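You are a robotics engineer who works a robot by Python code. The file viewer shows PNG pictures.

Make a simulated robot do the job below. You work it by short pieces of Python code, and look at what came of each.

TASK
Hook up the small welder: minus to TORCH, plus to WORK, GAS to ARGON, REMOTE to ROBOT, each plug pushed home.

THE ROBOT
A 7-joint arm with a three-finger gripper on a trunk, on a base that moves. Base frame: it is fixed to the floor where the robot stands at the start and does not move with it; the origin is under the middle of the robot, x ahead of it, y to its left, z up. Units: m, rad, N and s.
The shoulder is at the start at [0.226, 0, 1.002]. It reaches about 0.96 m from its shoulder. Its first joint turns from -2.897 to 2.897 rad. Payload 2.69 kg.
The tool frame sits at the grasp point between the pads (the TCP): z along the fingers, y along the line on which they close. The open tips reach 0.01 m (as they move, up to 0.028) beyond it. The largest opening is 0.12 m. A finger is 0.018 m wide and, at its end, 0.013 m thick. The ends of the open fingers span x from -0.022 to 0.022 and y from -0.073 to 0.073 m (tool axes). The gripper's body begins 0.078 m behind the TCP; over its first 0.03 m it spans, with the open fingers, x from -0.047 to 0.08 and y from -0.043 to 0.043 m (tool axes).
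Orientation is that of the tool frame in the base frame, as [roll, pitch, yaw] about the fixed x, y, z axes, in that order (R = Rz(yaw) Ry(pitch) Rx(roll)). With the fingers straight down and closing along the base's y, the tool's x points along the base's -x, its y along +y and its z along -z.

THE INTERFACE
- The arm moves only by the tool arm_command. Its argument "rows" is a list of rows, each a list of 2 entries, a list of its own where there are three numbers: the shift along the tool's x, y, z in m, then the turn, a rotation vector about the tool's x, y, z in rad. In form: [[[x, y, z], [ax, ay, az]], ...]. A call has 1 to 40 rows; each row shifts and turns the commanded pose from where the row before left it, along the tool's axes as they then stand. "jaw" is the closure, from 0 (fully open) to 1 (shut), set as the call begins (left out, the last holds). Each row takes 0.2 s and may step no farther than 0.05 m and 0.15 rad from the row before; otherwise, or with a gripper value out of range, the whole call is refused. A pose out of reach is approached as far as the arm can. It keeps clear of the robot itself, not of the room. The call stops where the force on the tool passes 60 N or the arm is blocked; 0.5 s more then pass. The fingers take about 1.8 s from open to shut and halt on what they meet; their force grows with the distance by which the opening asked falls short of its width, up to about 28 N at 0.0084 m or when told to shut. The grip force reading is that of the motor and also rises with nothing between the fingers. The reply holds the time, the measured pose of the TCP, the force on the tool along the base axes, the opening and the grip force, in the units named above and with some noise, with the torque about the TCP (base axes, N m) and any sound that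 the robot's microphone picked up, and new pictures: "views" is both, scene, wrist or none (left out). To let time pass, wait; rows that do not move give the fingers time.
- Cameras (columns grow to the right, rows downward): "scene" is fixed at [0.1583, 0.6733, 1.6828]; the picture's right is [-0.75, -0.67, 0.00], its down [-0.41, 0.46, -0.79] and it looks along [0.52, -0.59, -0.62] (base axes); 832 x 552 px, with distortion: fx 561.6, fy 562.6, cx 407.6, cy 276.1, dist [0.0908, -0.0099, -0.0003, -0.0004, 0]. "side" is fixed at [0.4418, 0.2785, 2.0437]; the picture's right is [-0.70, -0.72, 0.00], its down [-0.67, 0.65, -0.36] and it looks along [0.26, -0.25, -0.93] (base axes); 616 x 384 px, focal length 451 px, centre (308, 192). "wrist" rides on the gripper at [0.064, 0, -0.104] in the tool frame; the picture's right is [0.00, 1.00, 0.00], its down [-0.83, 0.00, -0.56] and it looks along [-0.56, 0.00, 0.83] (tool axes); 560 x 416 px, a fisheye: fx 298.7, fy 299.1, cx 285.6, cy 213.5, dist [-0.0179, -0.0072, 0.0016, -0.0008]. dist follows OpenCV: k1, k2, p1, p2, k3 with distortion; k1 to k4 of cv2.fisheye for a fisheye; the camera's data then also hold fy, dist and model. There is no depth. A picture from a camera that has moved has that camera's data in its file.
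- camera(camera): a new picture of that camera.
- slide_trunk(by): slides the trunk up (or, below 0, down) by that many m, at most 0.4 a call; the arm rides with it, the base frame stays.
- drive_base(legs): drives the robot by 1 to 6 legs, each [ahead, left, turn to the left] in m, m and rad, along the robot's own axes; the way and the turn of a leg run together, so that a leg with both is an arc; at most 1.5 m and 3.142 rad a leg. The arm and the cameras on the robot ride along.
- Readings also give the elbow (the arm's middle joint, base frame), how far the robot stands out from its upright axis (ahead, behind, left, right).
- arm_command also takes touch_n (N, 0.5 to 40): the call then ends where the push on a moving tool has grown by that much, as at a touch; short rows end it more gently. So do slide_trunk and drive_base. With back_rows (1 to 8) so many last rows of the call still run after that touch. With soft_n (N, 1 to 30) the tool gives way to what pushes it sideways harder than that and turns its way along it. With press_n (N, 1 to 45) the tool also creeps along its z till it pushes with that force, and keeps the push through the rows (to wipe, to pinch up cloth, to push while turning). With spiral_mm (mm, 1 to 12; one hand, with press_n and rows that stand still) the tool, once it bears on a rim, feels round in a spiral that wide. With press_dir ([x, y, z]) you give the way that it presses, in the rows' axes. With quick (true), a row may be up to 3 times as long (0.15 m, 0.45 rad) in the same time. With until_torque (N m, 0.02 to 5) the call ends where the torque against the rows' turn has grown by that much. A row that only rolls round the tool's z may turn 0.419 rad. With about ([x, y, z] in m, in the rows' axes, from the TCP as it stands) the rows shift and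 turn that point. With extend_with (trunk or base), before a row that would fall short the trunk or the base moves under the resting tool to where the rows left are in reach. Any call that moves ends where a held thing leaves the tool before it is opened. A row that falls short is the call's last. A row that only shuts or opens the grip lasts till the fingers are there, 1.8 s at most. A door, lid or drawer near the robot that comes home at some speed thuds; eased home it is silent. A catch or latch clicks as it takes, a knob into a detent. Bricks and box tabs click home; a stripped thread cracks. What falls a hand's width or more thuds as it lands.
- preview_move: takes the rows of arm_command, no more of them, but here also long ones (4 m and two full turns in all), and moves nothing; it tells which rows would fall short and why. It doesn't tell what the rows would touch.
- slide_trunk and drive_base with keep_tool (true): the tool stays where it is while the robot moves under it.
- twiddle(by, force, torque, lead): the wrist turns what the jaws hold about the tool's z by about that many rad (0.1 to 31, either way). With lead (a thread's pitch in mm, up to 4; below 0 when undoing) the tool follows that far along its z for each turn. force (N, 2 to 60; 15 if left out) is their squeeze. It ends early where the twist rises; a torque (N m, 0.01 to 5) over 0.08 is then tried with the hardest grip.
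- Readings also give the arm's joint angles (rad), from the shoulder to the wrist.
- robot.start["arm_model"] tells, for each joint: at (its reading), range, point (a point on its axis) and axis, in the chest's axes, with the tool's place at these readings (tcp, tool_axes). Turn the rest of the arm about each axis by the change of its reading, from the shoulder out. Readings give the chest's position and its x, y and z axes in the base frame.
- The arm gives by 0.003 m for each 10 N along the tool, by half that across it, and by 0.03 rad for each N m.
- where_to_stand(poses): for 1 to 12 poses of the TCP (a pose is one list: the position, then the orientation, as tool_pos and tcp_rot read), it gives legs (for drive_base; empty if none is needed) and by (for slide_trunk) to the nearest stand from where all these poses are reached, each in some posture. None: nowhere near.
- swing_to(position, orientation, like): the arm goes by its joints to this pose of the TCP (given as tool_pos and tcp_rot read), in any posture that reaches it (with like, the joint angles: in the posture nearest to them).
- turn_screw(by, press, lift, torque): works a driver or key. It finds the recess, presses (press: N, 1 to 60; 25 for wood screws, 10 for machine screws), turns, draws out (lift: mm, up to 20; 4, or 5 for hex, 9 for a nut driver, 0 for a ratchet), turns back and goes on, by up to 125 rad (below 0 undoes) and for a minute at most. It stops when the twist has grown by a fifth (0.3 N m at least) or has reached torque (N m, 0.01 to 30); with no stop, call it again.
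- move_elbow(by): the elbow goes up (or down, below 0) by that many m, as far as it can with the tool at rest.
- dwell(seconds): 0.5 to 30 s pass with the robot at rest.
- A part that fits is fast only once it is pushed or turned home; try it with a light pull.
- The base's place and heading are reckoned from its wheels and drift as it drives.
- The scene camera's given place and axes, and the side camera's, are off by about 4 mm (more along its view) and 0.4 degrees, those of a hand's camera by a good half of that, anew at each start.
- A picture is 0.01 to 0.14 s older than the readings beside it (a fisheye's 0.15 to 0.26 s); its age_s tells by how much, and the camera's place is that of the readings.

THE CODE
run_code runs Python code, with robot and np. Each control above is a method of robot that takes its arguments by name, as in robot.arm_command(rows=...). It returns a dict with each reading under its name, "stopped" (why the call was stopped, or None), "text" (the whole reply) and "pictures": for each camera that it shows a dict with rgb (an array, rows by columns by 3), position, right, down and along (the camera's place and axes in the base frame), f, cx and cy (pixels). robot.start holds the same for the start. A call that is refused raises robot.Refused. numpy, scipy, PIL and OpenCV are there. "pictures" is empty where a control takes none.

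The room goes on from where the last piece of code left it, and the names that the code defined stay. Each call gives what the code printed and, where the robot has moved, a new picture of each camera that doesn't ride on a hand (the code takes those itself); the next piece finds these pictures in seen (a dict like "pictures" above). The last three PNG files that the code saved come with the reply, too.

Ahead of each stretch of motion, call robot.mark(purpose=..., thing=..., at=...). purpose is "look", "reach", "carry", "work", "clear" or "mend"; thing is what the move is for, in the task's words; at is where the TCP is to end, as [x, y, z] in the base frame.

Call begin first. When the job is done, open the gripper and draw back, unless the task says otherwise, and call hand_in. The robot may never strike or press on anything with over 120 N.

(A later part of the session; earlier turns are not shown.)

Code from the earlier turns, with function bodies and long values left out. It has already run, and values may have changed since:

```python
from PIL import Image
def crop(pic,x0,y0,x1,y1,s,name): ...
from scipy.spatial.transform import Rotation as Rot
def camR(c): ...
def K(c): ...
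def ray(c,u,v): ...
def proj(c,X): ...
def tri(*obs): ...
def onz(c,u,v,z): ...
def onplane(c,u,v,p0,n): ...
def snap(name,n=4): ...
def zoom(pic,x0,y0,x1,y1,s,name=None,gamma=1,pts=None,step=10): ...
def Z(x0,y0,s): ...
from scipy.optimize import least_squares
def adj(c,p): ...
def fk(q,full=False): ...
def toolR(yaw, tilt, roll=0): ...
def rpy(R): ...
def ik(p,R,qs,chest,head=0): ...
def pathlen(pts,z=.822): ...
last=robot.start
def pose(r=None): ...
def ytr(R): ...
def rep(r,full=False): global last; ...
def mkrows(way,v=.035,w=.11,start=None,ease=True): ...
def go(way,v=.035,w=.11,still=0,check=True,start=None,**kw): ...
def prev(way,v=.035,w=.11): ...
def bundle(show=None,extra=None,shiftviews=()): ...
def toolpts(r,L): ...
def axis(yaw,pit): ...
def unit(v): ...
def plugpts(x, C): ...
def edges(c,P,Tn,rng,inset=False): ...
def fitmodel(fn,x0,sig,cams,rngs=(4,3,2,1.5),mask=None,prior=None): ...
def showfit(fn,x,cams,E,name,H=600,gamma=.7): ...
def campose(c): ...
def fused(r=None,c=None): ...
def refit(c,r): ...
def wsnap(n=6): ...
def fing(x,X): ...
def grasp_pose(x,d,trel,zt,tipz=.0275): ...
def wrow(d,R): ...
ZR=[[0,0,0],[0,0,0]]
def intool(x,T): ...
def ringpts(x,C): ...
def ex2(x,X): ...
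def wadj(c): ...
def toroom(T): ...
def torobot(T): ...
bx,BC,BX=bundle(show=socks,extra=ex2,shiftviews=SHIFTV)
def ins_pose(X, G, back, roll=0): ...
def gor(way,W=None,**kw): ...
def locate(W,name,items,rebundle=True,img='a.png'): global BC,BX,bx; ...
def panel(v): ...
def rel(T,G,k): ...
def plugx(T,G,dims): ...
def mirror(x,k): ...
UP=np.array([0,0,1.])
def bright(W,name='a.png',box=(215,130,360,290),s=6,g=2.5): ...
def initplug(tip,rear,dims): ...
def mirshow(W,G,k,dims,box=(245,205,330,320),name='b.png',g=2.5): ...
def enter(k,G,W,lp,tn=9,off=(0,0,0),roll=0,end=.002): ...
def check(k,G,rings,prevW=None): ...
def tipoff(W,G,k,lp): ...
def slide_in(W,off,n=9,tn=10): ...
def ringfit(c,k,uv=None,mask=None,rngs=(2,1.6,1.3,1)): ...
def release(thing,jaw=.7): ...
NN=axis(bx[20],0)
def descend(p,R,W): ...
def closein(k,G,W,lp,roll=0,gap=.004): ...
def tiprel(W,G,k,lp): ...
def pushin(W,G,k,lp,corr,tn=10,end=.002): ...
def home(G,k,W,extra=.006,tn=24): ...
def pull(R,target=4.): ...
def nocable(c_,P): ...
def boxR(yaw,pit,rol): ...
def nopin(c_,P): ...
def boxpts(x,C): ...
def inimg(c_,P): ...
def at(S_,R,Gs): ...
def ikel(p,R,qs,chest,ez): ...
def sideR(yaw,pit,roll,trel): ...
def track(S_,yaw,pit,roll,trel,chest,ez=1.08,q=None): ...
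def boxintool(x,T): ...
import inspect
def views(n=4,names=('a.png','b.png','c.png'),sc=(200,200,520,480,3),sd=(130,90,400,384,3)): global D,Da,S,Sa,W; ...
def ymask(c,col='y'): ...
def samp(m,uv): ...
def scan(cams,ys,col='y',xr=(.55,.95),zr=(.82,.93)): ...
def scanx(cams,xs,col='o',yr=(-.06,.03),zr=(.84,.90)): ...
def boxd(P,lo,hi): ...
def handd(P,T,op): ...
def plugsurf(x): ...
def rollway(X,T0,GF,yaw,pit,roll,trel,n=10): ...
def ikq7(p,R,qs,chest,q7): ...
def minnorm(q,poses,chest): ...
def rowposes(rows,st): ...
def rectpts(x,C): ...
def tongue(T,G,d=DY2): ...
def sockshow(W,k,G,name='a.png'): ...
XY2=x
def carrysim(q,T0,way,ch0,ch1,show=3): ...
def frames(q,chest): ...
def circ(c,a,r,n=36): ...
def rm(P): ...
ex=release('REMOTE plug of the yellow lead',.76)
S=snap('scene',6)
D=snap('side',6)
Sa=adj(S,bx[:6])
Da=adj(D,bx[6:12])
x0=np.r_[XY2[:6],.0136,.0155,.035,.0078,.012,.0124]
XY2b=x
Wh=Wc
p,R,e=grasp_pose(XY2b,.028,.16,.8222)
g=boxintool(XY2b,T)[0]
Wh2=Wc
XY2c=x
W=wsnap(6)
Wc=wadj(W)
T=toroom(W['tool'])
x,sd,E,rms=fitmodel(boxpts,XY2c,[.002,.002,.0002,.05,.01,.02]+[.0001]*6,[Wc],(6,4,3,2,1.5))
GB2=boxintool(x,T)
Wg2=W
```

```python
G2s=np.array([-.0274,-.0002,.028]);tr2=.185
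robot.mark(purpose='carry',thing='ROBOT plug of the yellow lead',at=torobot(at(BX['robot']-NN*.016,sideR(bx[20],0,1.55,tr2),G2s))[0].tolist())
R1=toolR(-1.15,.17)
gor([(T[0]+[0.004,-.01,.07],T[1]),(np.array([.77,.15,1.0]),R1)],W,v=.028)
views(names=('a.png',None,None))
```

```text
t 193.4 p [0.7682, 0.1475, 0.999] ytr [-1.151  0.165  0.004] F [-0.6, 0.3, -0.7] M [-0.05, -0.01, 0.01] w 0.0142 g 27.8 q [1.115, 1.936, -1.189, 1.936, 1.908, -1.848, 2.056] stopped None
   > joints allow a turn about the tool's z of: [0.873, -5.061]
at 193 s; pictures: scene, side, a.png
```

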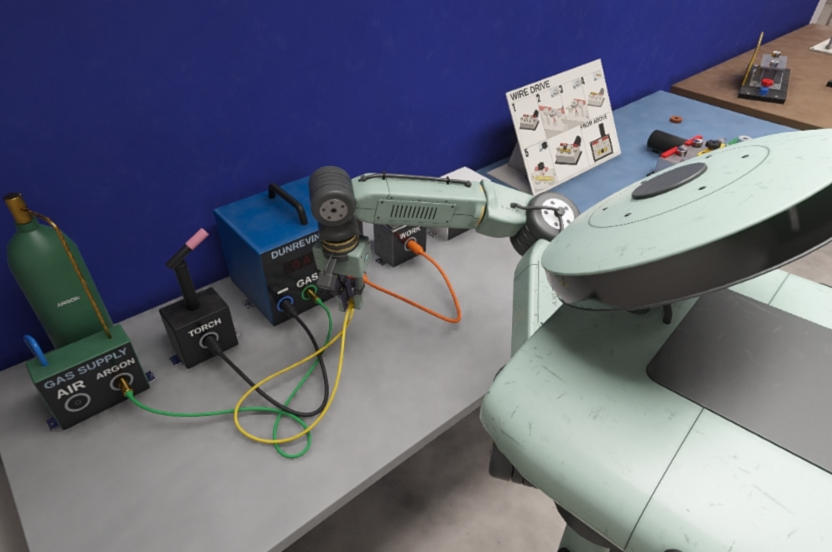

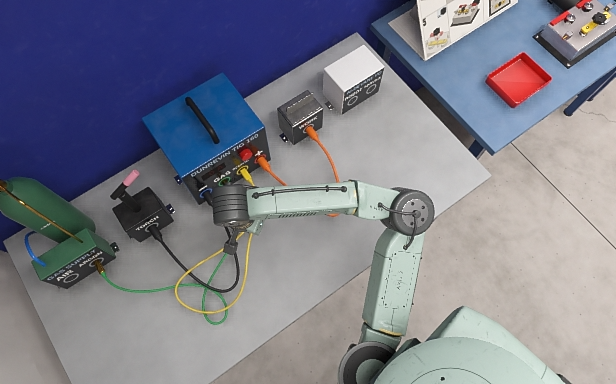

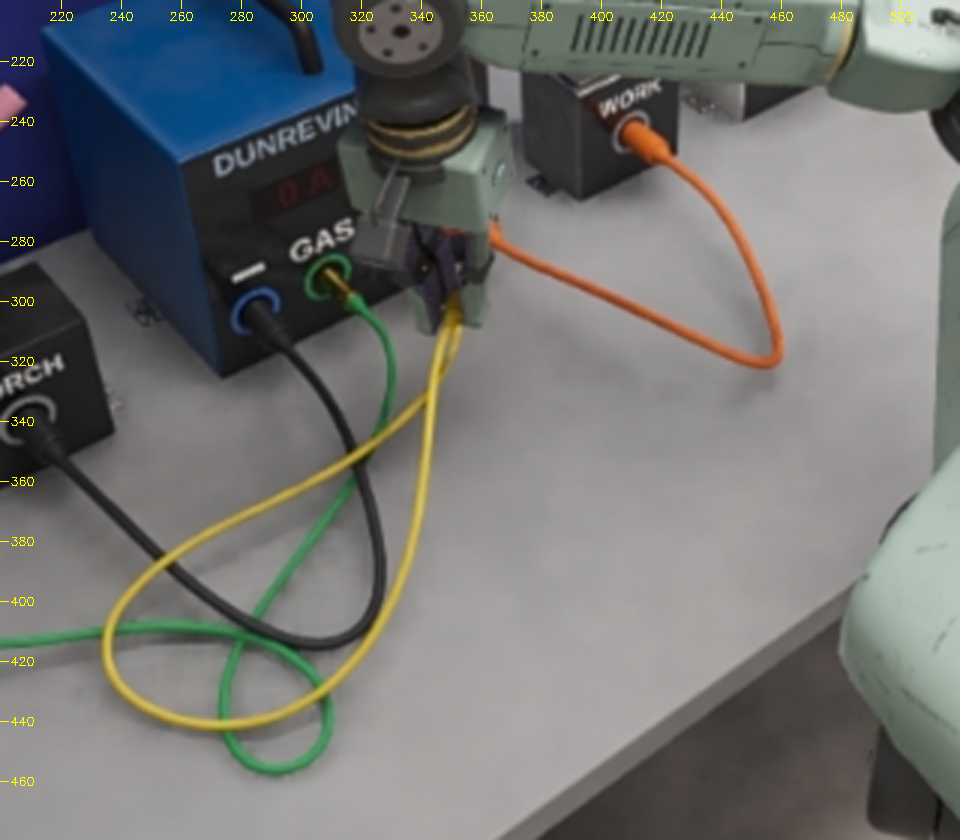

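```python
rep(robot.drive_base(legs=[[-.04,-.40,0]]))
print(last['robot x, y, heading'],last['chest position'],last['elbow'])
views(names=(None,None,'c.png'))
zoom(S,100,230,460,552,3,'a.png',step=20,pts=proj(Sa,np.array(list(BX.values()))))
zoom(D,60,100,380,384,3,'b.png',step=20,pts=proj(Da,np.array(list(BX.values()))))
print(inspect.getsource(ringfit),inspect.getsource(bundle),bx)
```

```text
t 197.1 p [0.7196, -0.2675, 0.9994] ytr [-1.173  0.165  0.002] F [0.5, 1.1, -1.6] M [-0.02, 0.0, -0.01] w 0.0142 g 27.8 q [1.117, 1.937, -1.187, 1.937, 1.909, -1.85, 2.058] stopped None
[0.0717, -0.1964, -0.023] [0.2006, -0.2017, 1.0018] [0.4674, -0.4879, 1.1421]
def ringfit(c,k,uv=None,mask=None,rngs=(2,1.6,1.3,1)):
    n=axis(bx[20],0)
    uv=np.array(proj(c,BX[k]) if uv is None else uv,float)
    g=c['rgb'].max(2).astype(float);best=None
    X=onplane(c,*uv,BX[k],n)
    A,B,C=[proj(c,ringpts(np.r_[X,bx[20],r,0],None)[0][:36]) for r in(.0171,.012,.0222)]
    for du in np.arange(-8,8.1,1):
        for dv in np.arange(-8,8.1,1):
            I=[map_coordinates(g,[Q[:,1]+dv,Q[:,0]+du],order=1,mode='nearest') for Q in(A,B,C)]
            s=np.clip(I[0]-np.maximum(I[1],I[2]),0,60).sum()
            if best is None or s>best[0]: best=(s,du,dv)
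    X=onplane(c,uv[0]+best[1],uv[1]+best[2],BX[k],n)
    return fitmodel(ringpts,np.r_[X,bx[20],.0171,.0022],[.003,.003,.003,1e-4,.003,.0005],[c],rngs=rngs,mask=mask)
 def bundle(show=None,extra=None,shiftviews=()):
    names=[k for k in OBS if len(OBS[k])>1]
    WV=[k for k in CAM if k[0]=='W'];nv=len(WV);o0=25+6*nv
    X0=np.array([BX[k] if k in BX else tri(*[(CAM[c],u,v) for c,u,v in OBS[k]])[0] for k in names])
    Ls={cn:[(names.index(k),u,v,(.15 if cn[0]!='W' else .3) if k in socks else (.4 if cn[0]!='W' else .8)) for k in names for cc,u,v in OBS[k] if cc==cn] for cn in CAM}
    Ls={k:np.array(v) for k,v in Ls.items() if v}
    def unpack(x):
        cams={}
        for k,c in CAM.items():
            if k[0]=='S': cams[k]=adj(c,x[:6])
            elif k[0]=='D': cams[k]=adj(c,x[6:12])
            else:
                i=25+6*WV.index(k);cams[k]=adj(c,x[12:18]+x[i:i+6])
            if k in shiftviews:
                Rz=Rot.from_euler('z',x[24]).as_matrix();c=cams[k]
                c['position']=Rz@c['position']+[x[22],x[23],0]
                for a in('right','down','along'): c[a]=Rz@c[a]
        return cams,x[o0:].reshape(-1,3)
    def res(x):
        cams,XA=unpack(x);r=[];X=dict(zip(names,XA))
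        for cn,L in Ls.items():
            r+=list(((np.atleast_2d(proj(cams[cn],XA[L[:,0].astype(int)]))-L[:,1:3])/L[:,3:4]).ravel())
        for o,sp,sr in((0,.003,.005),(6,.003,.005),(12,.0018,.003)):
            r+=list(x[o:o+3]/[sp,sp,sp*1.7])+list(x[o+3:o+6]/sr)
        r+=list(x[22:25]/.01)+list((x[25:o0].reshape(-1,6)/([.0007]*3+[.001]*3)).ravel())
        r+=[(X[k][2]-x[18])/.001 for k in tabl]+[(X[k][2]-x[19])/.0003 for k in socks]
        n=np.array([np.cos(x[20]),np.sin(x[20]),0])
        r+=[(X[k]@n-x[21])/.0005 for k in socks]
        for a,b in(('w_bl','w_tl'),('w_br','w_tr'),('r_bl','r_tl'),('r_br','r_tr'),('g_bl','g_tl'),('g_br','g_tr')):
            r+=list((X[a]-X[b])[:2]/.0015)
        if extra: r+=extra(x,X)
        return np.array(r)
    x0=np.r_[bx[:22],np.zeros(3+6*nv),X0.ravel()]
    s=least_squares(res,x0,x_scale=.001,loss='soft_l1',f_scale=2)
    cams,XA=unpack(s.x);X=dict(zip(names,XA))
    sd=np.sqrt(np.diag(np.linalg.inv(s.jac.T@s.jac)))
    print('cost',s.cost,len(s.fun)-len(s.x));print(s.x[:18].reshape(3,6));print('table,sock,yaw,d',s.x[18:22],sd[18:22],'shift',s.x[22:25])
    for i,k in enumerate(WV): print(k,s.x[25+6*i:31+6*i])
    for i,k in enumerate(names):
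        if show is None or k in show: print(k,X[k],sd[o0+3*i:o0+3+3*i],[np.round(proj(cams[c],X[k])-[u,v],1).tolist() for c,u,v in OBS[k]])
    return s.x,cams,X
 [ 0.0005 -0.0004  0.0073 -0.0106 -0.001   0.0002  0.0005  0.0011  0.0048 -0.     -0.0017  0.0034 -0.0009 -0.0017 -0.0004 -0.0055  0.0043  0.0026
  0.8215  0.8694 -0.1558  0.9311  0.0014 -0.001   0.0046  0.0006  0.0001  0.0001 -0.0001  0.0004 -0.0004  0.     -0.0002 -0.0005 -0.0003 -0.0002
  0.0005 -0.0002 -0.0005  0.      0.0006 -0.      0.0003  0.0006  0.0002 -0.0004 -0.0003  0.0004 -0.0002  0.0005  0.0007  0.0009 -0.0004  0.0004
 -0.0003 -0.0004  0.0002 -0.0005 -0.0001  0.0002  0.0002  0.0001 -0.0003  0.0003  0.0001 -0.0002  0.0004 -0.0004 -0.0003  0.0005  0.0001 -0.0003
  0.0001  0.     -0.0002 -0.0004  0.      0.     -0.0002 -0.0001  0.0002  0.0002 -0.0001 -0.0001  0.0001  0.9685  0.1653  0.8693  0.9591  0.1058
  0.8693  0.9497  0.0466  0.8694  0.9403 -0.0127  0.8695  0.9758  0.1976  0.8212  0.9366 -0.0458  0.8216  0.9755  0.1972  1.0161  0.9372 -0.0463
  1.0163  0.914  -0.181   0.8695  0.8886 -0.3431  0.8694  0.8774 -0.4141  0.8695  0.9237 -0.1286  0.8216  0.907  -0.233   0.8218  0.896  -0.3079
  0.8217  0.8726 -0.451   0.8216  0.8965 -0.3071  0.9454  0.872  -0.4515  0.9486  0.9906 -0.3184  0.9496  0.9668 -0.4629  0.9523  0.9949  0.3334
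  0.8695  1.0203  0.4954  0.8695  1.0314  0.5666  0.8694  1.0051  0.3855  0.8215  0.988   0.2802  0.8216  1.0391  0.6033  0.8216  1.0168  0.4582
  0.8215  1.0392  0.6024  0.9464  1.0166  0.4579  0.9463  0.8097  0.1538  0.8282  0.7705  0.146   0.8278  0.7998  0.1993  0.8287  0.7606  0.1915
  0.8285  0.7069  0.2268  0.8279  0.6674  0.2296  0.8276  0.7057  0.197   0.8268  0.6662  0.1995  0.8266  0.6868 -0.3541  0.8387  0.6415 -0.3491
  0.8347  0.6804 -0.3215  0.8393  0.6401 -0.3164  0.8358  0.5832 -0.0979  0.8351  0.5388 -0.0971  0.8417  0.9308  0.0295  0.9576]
at 197 s; pictures: scene, side, c.png, a.png, b.png
```

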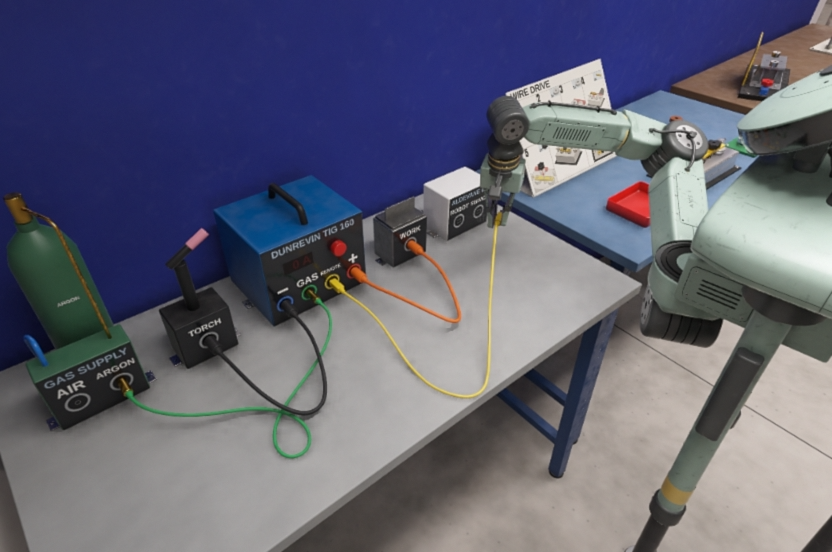

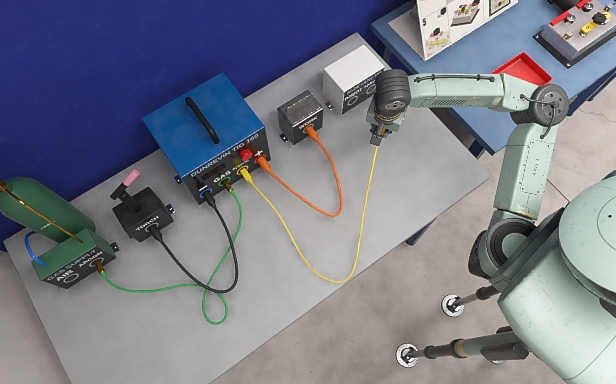

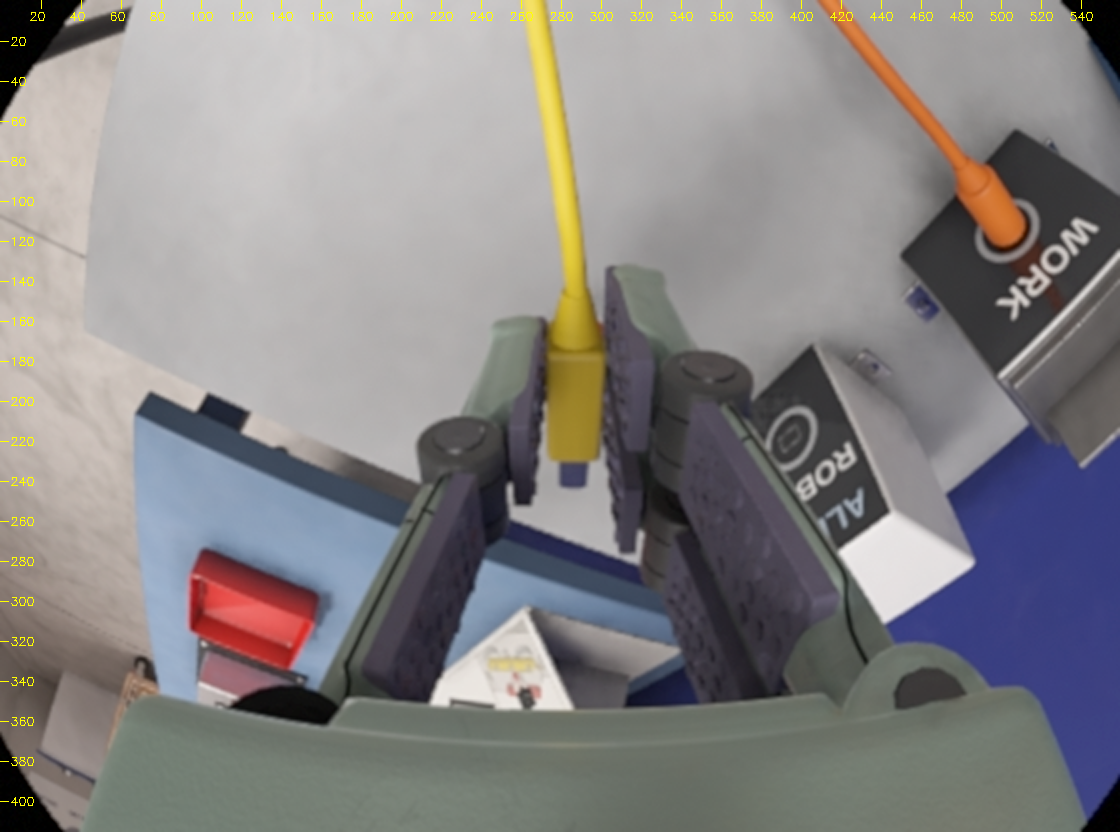

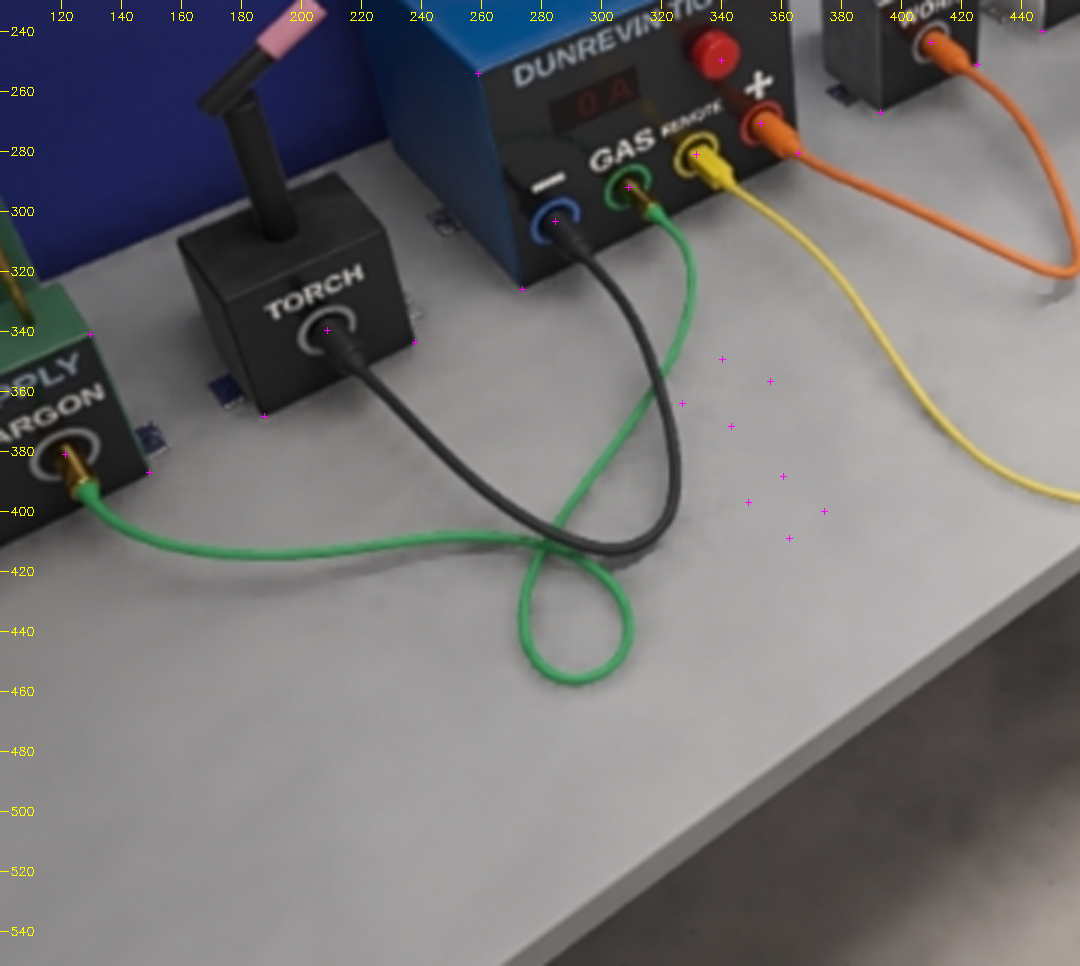

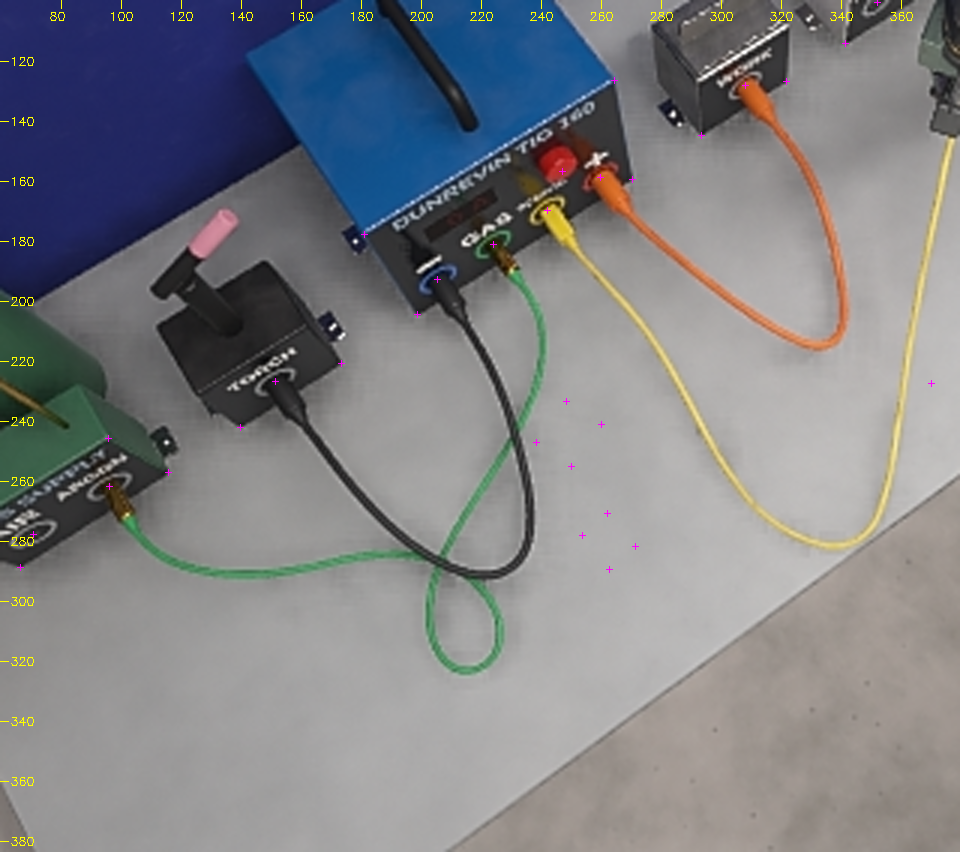

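```python
W=wsnap(8);c=wadj(W);ob=[];ims=[]
for k,uv in(('work',(503,114)),('robot',(394.5,218))):
    x,sd,E,rms=ringfit(c,k,uv);ob.append((k,proj(c,x[:3])));ims.append(showfit(ringpts,x,[c],E,None,400));print(k,ob[-1][1],proj(c,BX[k]),rms)
Image.fromarray(np.hstack(ims)).save('a.png')
ks=[k for k in BX if k.startswith(('r_','k_','wk'))];print(list(BX),proj(c,np.array([BX[k] for k in ks])))
zoom(W,370,50,560,330,4,'b.png',gamma=.7,pts=proj(c,np.array(list(BX.values()))))
zoom(W,376,196,414,240,20,'c.png',gamma=.7,step=5)
```

```text
work [502.8352 114.237 ] [504.3556 113.9785] 0.16053417909790008
robot [394.7303 218.7499] [396.5664 218.6573] 0.2255015373145659
['minus', 'gas', 'remote', 'plus', 'w_bl', 'w_br', 'w_tl', 'w_tr', 'work', 'robot', 'service', 'k_bl', 'k_br', 'r_bl', 'r_br', 'r_tl', 'r_tr', 'r_tbl', 'r_tbr', 'torch', 'argon', 'air', 't_bl', 't_br', 'g_bl', 'g_br', 'g_tl', 'g_tr', 'g1tip', 'g2tip', 'g1c', 'g2c', 'y1c', 'y2c', 'y1tip', 'y2tip', 'o1tip', 'o2tip', 'o1c', 'o2c', 'b1tip', 'b2tip', 'knob'] [[508.564   63.5642]
 [451.0238 126.6789]
 [407.3078 171.8023]
 [331.6514 242.3471]
 [446.9464 254.3433]
 [341.8077 326.0509]
 [490.052  280.2061]
 [396.6965 338.7739]]
at 197 s; pictures: a.png, b.png, c.png
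```

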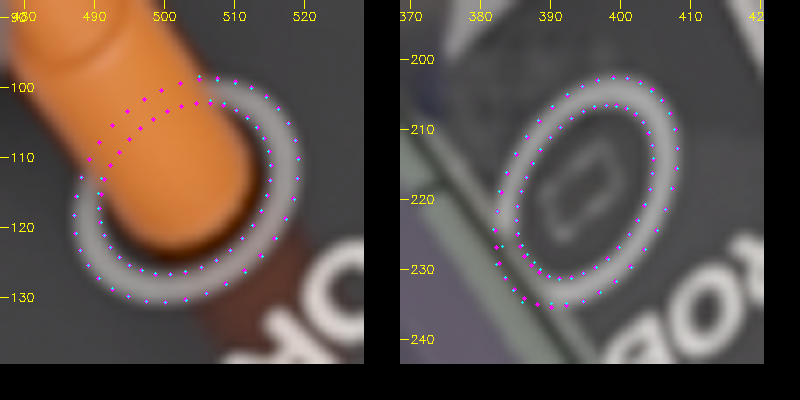

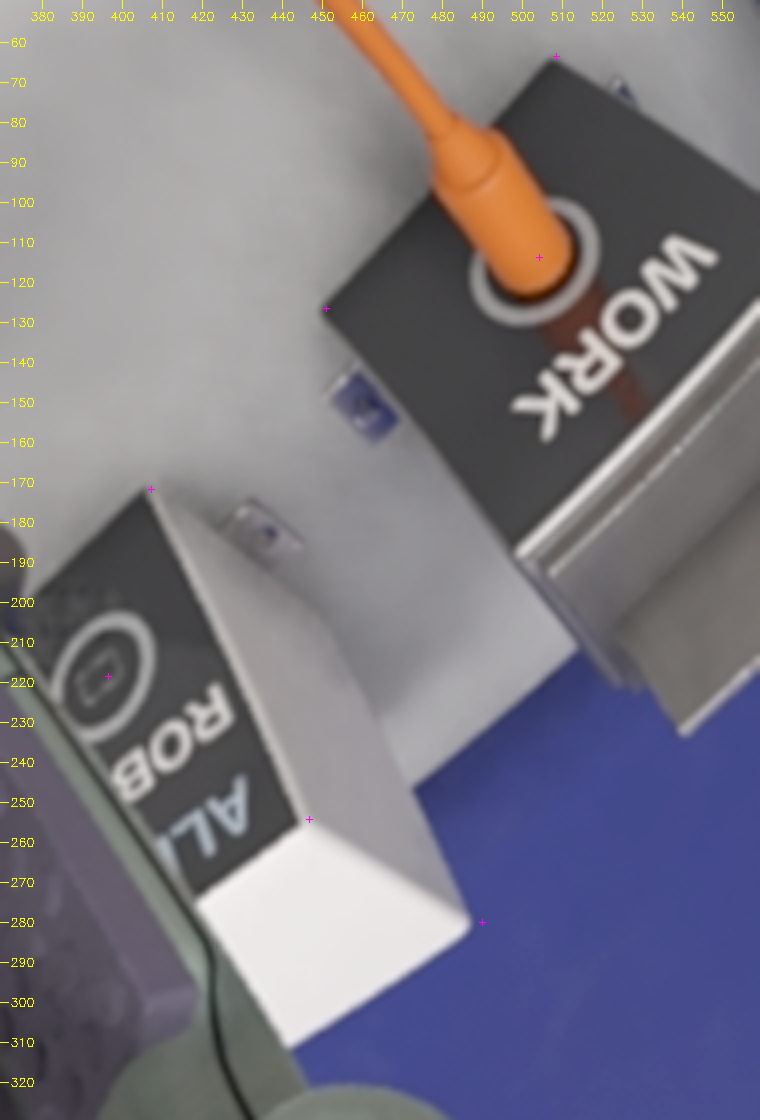

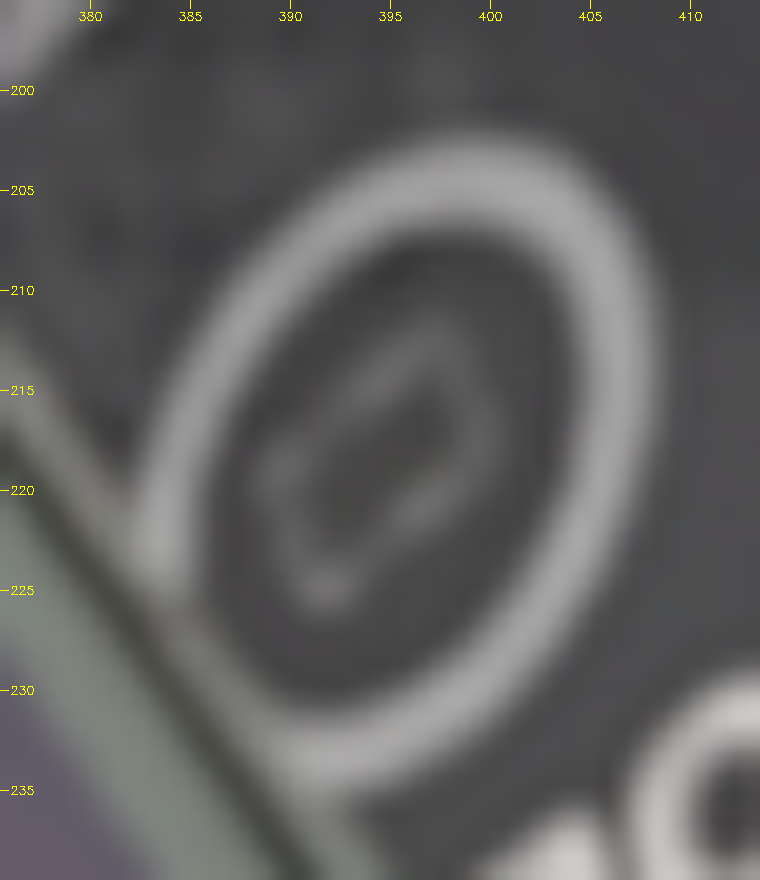

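```python
b0=bx[22:25].copy()
def rs(p):
    bx[22:25]=b0+p;c=wadj(W)
    return np.r_[np.concatenate([(proj(c,BX[k])-uv)/.2 for k,uv in ob]),p/[.005,.005,.004]]
s=least_squares(rs,np.zeros(3),x_scale=.001);rs(s.x);print(s.x,s.fun,bx[22:25])
Wc=wadj(W);T=toroom(W['tool'])
print([np.round(panel(onplane(Wc,*uv,BX['robot'],NN)-BX['robot']),4) for uv in[(397.7,212),(400,218),(391.7,225.3),(389,218.7)]])
def xfrom(T,Gs,tr,d):
    Rp=T[1]@np.diag([-1.,1,-1])@Rot.from_euler('y',tr).as_matrix();e=Rot.from_matrix(Rp).as_euler('ZYX')
    return np.r_[T[0]+T[1]@Gs,e[0],-e[1],e[2],d]
DY3=np.array([.0135,.0154,.035,.0078,.012,.0125])
def inhand(W,Gs,tr,name='a.png'):
    Wc=wadj(W);T=toroom(W['tool'])
    fn=lambda p,C:boxpts(xfrom(T,p[:3],p[3],DY3),C)
    p,sd,E,rms=fitmodel(fn,np.r_[Gs,tr],[.001,.001,.001,.1],[Wc],(5,4,3,2,1.5));print(p,sd,rms)
    if name: showfit(fn,p,[Wc],E,name)
    return p
inhand(Wg2,G2s,tr2,'b.png');g=inhand(W,G2s,tr2)
hd=last['robot x, y, heading'][2];chh=np.array(last['chest position']);Rh=Rot.from_euler('z',hd).as_matrix()
def tochest(t): t=torobot(t);return Rh.T@(t[0]-chh),Rh.T@t[1]
def sim(q,T0,way,show=3):
    o=minnorm(q,[tochest(t) for t in rowposes(mkrows(way,start=T0),T0)],np.zeros(3))
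    for q,pts in o[::-show][::-1]: print(np.round(q,2),np.round(Rh@pts[3]+chh,3),np.round(Rh@pts[5]+chh,3))
    return o[-1][0]
Rs_=sideR(bx[20],0,1.55,tr2);XR=BX['robot']
way=[at(XR-NN*.085+UP*.075,sideR(-.4,0,.7,tr2),G2s),at(XR-NN*.06+UP*.035,Rs_,G2s),at(XR,Rs_,G2s)]
sim(last['joint angles'],T,way,4)
q2,er,el=ikel(*tochest(T),np.array(last['joint angles']),np.zeros(3),.21);print(q2,el)
sim(q2,T,way,4)
```

```text
[ 0.0012 -0.0006  0.002 ] [ 0.3097 -0.4707 -0.154   0.7471  0.2347 -0.1153  0.4949] [ 0.0026 -0.0016  0.0066]
[array([-0.    ,  0.0066, -0.005 ]), array([-0.    ,  0.0067,  0.0044]), array([-0.    , -0.0064,  0.0045]), array([-0.    , -0.0069, -0.0063])]
[-0.0276 -0.0003  0.0277  0.2102] [0.0005 0.0001 0.0007 0.0077] 0.5924159190158019
[-0.0283 -0.0001  0.0289  0.1437] [0.0006 0.0001 0.0007 0.0102] 0.5150115869881428
[ 1.14  1.91 -1.17  1.95  1.89 -1.83  2.01] [ 0.462 -0.499  1.135] [ 0.7   -0.244  1.23 ]
[ 1.31  1.66 -1.06  2.02  1.78 -1.66  1.61] [ 0.416 -0.543  1.052] [ 0.671 -0.338  1.206]
[ 1.39  1.4  -1.01  1.98  1.79 -1.53  1.14] [ 0.387 -0.552  0.957] [ 0.664 -0.431  1.156]
[ 1.4   1.13 -0.98  1.85  1.93 -1.47  0.82] [ 0.377 -0.53   0.866] [ 0.672 -0.513  1.074]
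[ 1.36  0.89 -0.93  1.67  2.13 -1.47  0.56] [ 0.383 -0.486  0.791] [ 0.694 -0.565  0.958]
[ 1.16  0.9  -0.9   1.29  2.22 -1.51  0.3 ] [ 0.437 -0.467  0.794] [ 0.768 -0.586  0.875]
[ 1.1875  2.1142 -1.2833  1.9395  2.0252 -1.6763  1.9846] [ 0.2447 -0.2683  0.1946]
[ 1.22  2.09 -1.26  1.95  2.01 -1.65  1.94] [ 0.433 -0.484  1.189] [ 0.7   -0.244  1.23 ]
[ 1.39  1.83 -1.16  2.02  1.89 -1.48  1.56] [ 0.387 -0.539  1.107] [ 0.671 -0.338  1.206]
[ 1.47  1.54 -1.13  1.98  1.9  -1.38  1.09] [ 0.362 -0.56   1.005] [ 0.664 -0.431  1.156]
[ 1.48  1.25 -1.11  1.85  2.04 -1.34  0.76] [ 0.355 -0.548  0.903] [ 0.672 -0.513  1.074]
[ 1.43  0.98 -1.08  1.67  2.24 -1.38  0.5 ] [ 0.366 -0.507  0.816] [ 0.694 -0.565  0.958]
[ 1.22  0.96 -1.04  1.29  2.33 -1.45  0.25] [ 0.428 -0.483  0.81 ] [ 0.768 -0.586  0.875]
at 197 s; pictures: b.png, a.png
```

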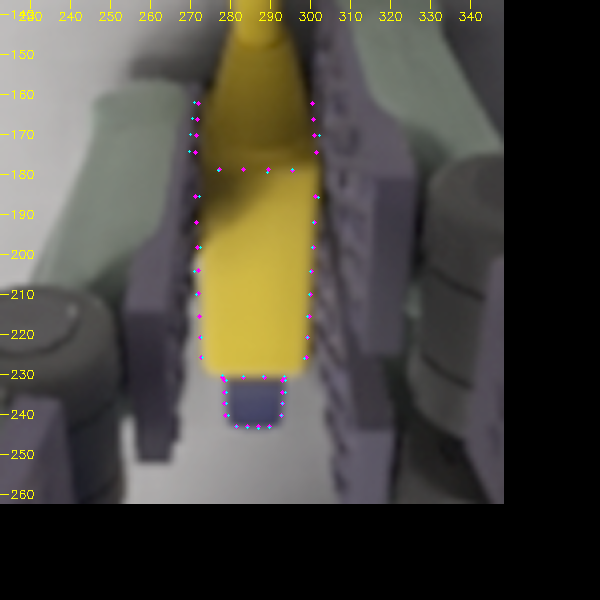

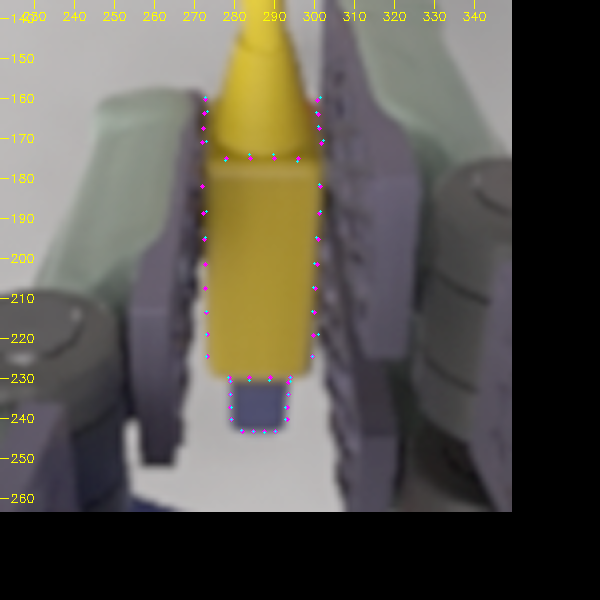

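```python
tr2=.17;G2s=np.array([-.0279,-.0002,.0283]);G2=(G2s,np.array([-np.cos(tr2),0,np.sin(tr2)]))
Rs_=sideR(bx[20],0,1.55,tr2)
wA=[at(XR-NN*.085+UP*.085,sideR(bx[20],0,1.25,tr2),G2s)]
qa=sim(last['joint angles'],T,wA,4)
wB=[at(XR-NN*.066+UP*.02,Rs_,G2s),at(XR-NN*.052+UP*.004,Rs_,G2s),at(XR,Rs_,G2s)]
for ez in(.05,.09):
    q2,er,el=ikel(*tochest(wA[0]),qa,np.zeros(3),ez);print(q2,el)
    sim(q2,wA[0],wB,2)
prev([torobot(t) for t in wA+wB])
```

```text
[ 1.28  1.72 -1.06  2.02  1.84 -1.69  1.8 ] [ 0.424 -0.537  1.072] [ 0.671 -0.314  1.216]
[ 1.39  1.43 -0.99  2.02  1.84 -1.55  1.43] [ 0.387 -0.554  0.971] [ 0.652 -0.411  1.172]
[ 1.4   1.17 -0.94  1.9   1.96 -1.5   1.  ] [ 0.378 -0.536  0.882] [ 0.66  -0.5    1.105]
[ 1.33  1.02 -0.87  1.7   2.13 -1.56  0.64] [ 0.395 -0.509  0.832] [ 0.69  -0.561  1.035]
[ 1.568   1.6038 -1.516   1.6966  2.8123 -1.1636  0.1439] [ 0.1362 -0.3596  0.0138]
[ 1.56  1.45 -1.56  1.65  2.84 -1.17  0.06] [ 0.333 -0.562  0.958] [ 0.694 -0.571  0.961]
[ 1.47  1.3  -1.59  1.49  2.86 -1.23 -0.04] [ 0.362 -0.547  0.904] [ 0.721 -0.579  0.879]
[ 1.31  1.3  -1.56  1.28  2.88 -1.29 -0.06] [ 0.415 -0.534  0.907] [ 0.771 -0.587  0.875]
[ 1.568   1.604  -1.516   1.6966  2.8123 -1.1635  0.1439] [ 0.1362 -0.3596  0.0138]
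[ 1.56  1.45 -1.56  1.65  2.84 -1.17  0.06] [ 0.333 -0.562  0.958] [ 0.694 -0.571  0.961]
[ 1.47  1.3  -1.59  1.49  2.86 -1.23 -0.04] [ 0.362 -0.547  0.904] [ 0.721 -0.579  0.879]
[ 1.31  1.3  -1.56  1.28  2.88 -1.29 -0.06] [ 0.415 -0.534  0.907] [ 0.771 -0.587  0.875]
21 every row is in reach
at 197 s; pictures: scene, side
```

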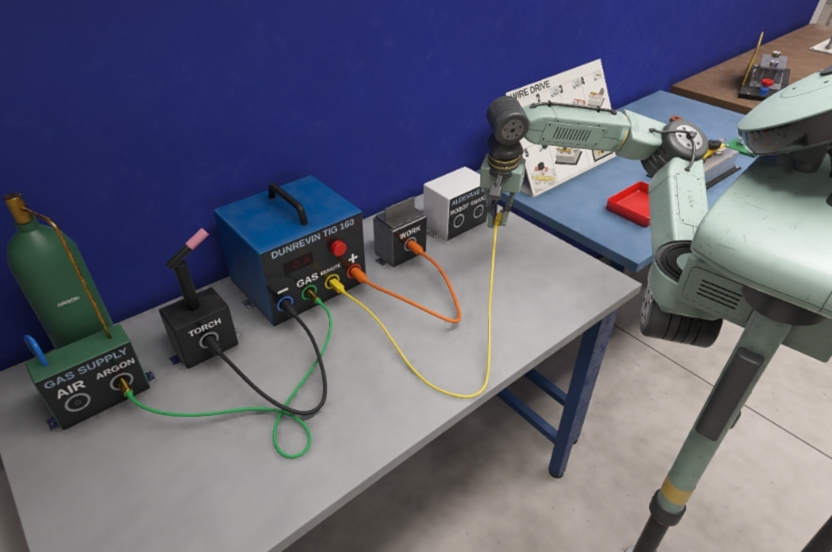

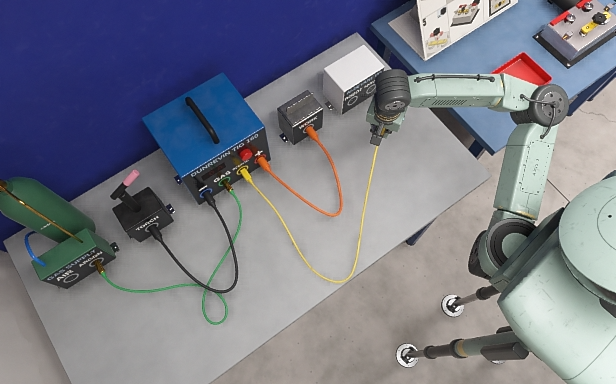

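```python
wA=[at(XR-NN*.10+UP*.085,sideR(-.35,0,.75,tr2),G2s)]
qa=sim(last['joint angles'],T,wA,4)
wB=[at(XR-NN*.075+UP*.04,sideR(bx[20],0,1.4,tr2),G2s),at(XR-NN*.052+UP*.012,Rs_,G2s),at(XR,Rs_,G2s)]
for ez in(.10,.15,.19):
    q2,er,el=ikel(*tochest(wA[0]),qa,np.zeros(3),ez);print(q2,el)
    sim(q2,wA[0],wB,3)
```

```text
[ 1.24  1.79 -1.09  2.01  1.83 -1.74  1.83] [ 0.436 -0.526  1.096] [ 0.678 -0.288  1.222]
[ 1.37  1.52 -1.01  2.04  1.8  -1.6   1.39] [ 0.394 -0.553  1.001] [ 0.654 -0.384  1.188]
[ 1.4   1.29 -0.96  1.94  1.88 -1.55  0.95] [ 0.38  -0.548  0.922] [ 0.657 -0.469  1.141]
[ 1.6289  1.8327 -1.3773  1.9392  2.3833 -1.0527  0.6337] [ 0.1145 -0.3474  0.0997]
[ 1.63  1.71 -1.38  1.9   2.44 -1.08  0.54] [ 0.307 -0.561  1.058] [ 0.659 -0.499  1.114]
[ 1.59  1.46 -1.4   1.78  2.54 -1.15  0.36] [ 0.319 -0.564  0.968] [ 0.675 -0.547  1.031]
[ 1.51  1.22 -1.42  1.59  2.64 -1.26  0.17] [ 0.348 -0.542  0.883] [ 0.706 -0.576  0.922]
[ 1.3   1.18 -1.38  1.28  2.68 -1.34  0.06] [ 0.416 -0.521  0.871] [ 0.771 -0.587  0.875]
[ 1.6529  1.9905 -1.4788  1.9393  2.5732 -0.9543  0.4848] [ 0.1081 -0.3292  0.1496]
[ 1.65  1.86 -1.48  1.9   2.62 -0.99  0.4 ] [ 0.301 -0.55   1.107] [ 0.659 -0.499  1.114]
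[ 1.61  1.59 -1.51  1.78  2.7  -1.08  0.23] [ 0.314 -0.565  1.012] [ 0.675 -0.547  1.031]
[ 1.52  1.34 -1.54  1.59  2.79 -1.21  0.05] [ 0.345 -0.553  0.919] [ 0.706 -0.576  0.922]
[ 1.31  1.27 -1.51  1.28  2.83 -1.3  -0.03] [ 0.415 -0.531  0.897] [ 0.771 -0.587  0.875]
[ 1.6601  2.1142 -1.5606  1.9393  2.741  -0.8965  0.3476] [ 0.1077 -0.3099  0.1864]
[ 1.66  1.98 -1.57  1.9   2.78 -0.94  0.27] [ 0.3   -0.536  1.145] [ 0.659 -0.499  1.114]
[ 1.61  1.7  -1.6   1.78  2.85 -1.04  0.11] [ 0.314 -0.562  1.048] [ 0.675 -0.547  1.031]
[ 1.52  1.44 -1.64  1.59  2.92 -1.18 -0.05] [ 0.345 -0.559  0.951] [ 0.706 -0.576  0.922]
[ 1.31  1.35 -1.62  1.28  2.96 -1.28 -0.11] [ 0.416 -0.537  0.921] [ 0.771 -0.587  0.875]
at 197 s; pictures: none, as the robot has not moved
```

```python
robot.mark(purpose='carry',thing='ROBOT plug of the yellow lead',at=torobot(at(XR-NN*.016,Rs_,G2s))[0].tolist())
gor(wA,W,v=.025,w=.11)
print(last['elbow'])
rep(robot.move_elbow(by=float(1.15-last['elbow'][2])))
print(last['elbow'],last['chest position'])
views(sc=(380,130,700,400,3),sd=(290,30,590,300,3))
```

```text
t 199.5 p [0.7495, -0.3346, 0.974] ytr [-0.356  0.237  0.752] F [-0.4, 0.2, -0.1] M [0.0, 0.0, 0.02] w 0.0142 g 27.7 q [1.396, 1.288, -0.951, 1.939, 1.873, -1.559, 0.956] stopped None
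   > joints allow a turn about the tool's z of: [2.443, -4.014]
[0.3769, -0.5506, 0.9202]
t 201.2 p [0.7506, -0.3339, 0.9734] ytr [-0.356  0.23   0.748] F [-0.3, 0.6, -1.1] M [-0.02, -0.01, 0.02] w 0.0142 g 27.5 q [1.648, 1.969, -1.464, 1.937, 2.545, -0.969, 0.508] stopped None
[0.303, -0.5367, 1.1431] [0.2004, -0.2017, 1.003]
at 201 s; pictures: scene, side, a.png, b.png, c.png
```

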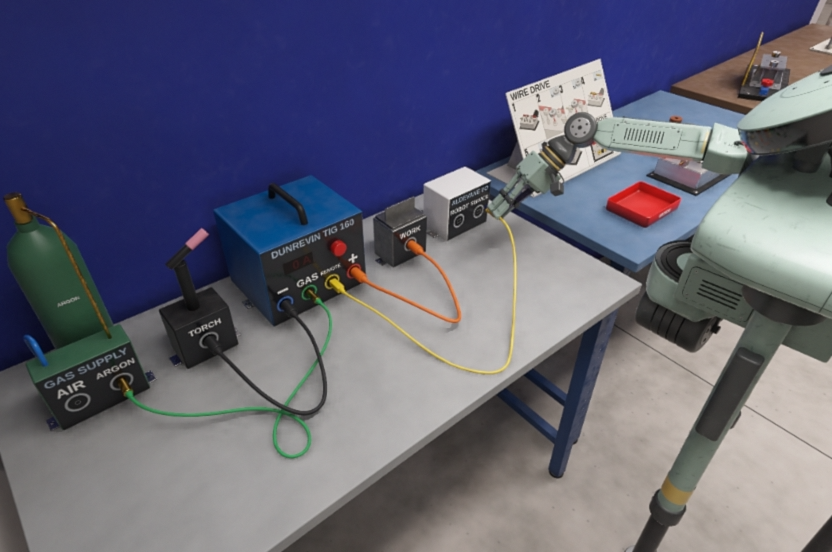

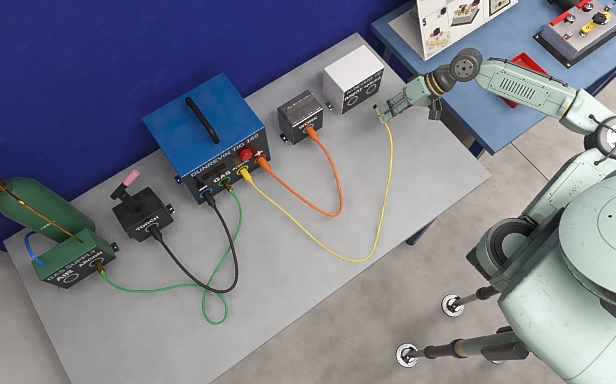

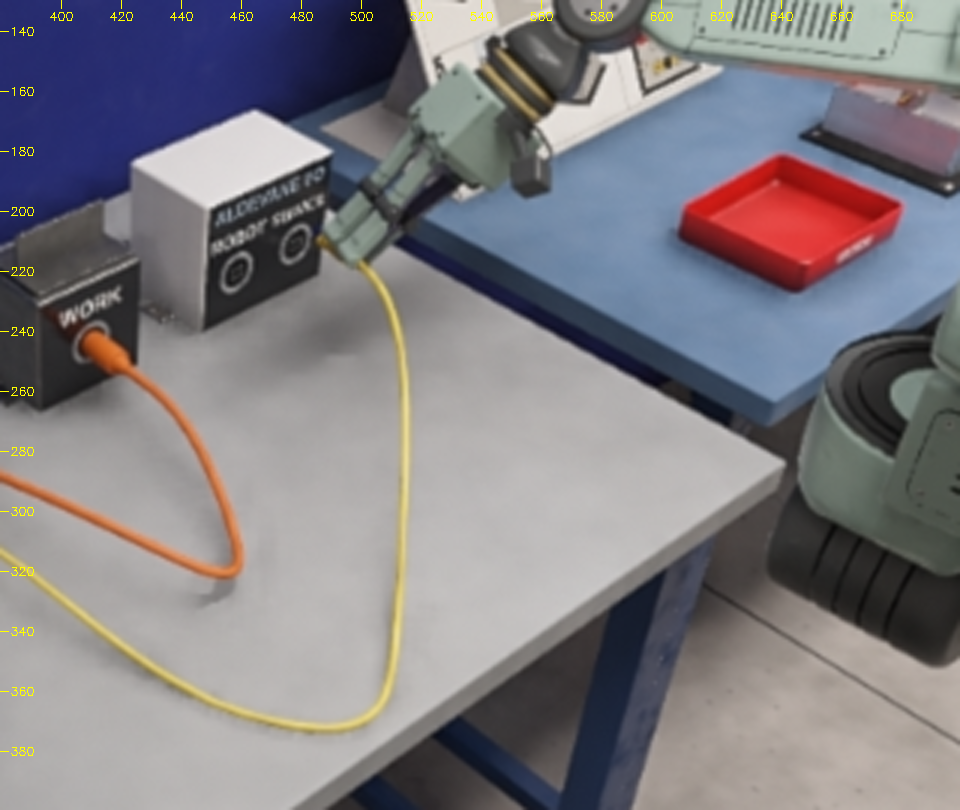

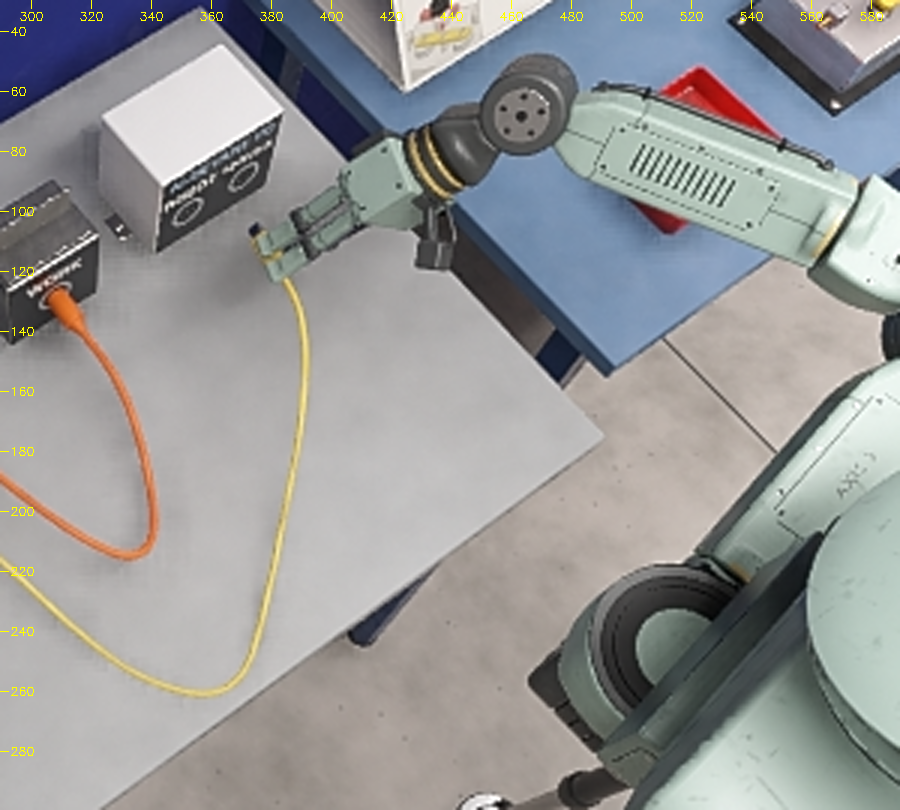

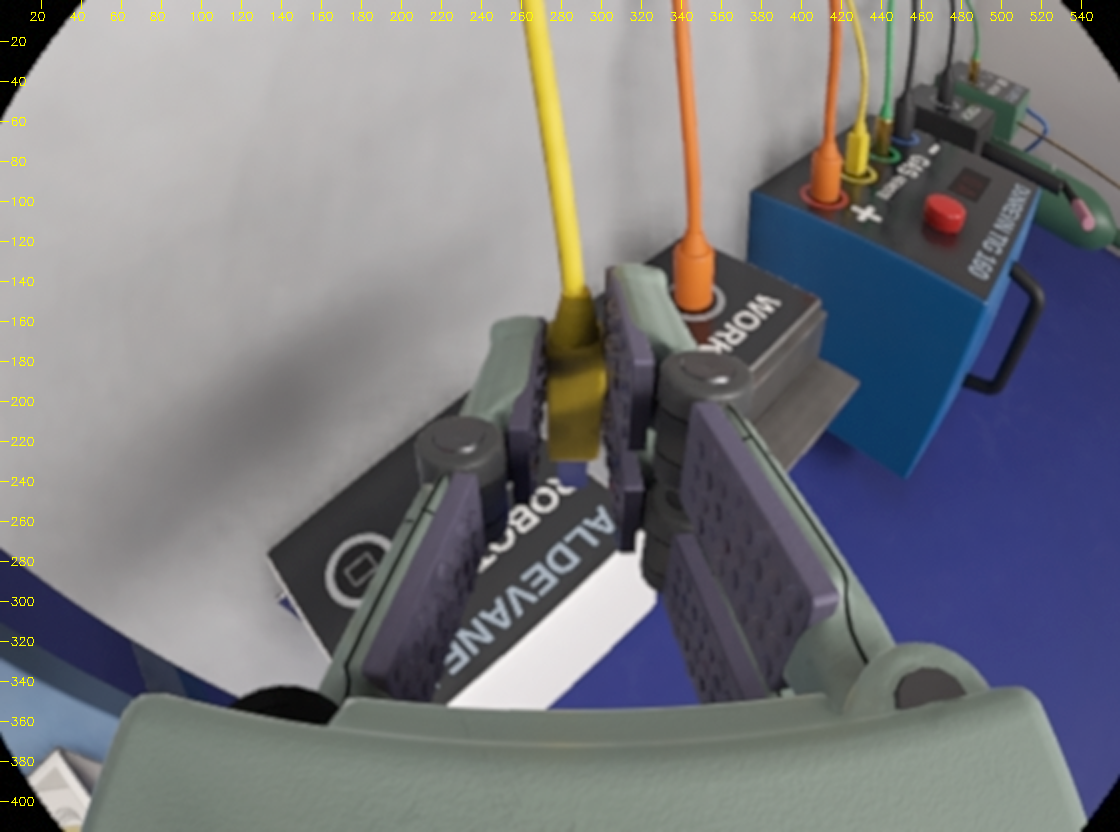

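```python
gor([at(XR-NN*.075+UP*.045,sideR(bx[20],0,1.35,tr2),G2s),at(XR-NN*.055+UP*.012,sideR(bx[20],0,1.53,tr2),G2s)],W,v=.015,w=.1,still=2)
print(last['elbow'],last['chest position'])
views(6,sc=(400,130,700,370,3),sd=(310,30,560,230,4))
```

```text
t 203.9 p [0.7865, -0.3568, 0.8953] ytr [-0.056  1.259  1.479] F [0.2, -0.4, -0.2] M [0.0, 0.02, -0.05] w 0.0142 g 27.9 q [1.475, 1.1, -1.302, 1.557, 2.501, -1.326, 0.239] stopped stopped in row 12: the arm was blocked (forearm on something outside); the commanded pose is now the measured one
   > joints allow a turn about the tool's z of: [2.967, -3.491]
   > the forearm leant on something, up to 26 N
   > stops so far: 1
   > stopped in row 12: the arm was blocked (forearm on something outside); the commanded pose is now the measured one
[0.3591, -0.5245, 0.8461] [0.1998, -0.2016, 1.0034]
at 204 s; pictures: scene, side, a.png, b.png, c.png
```

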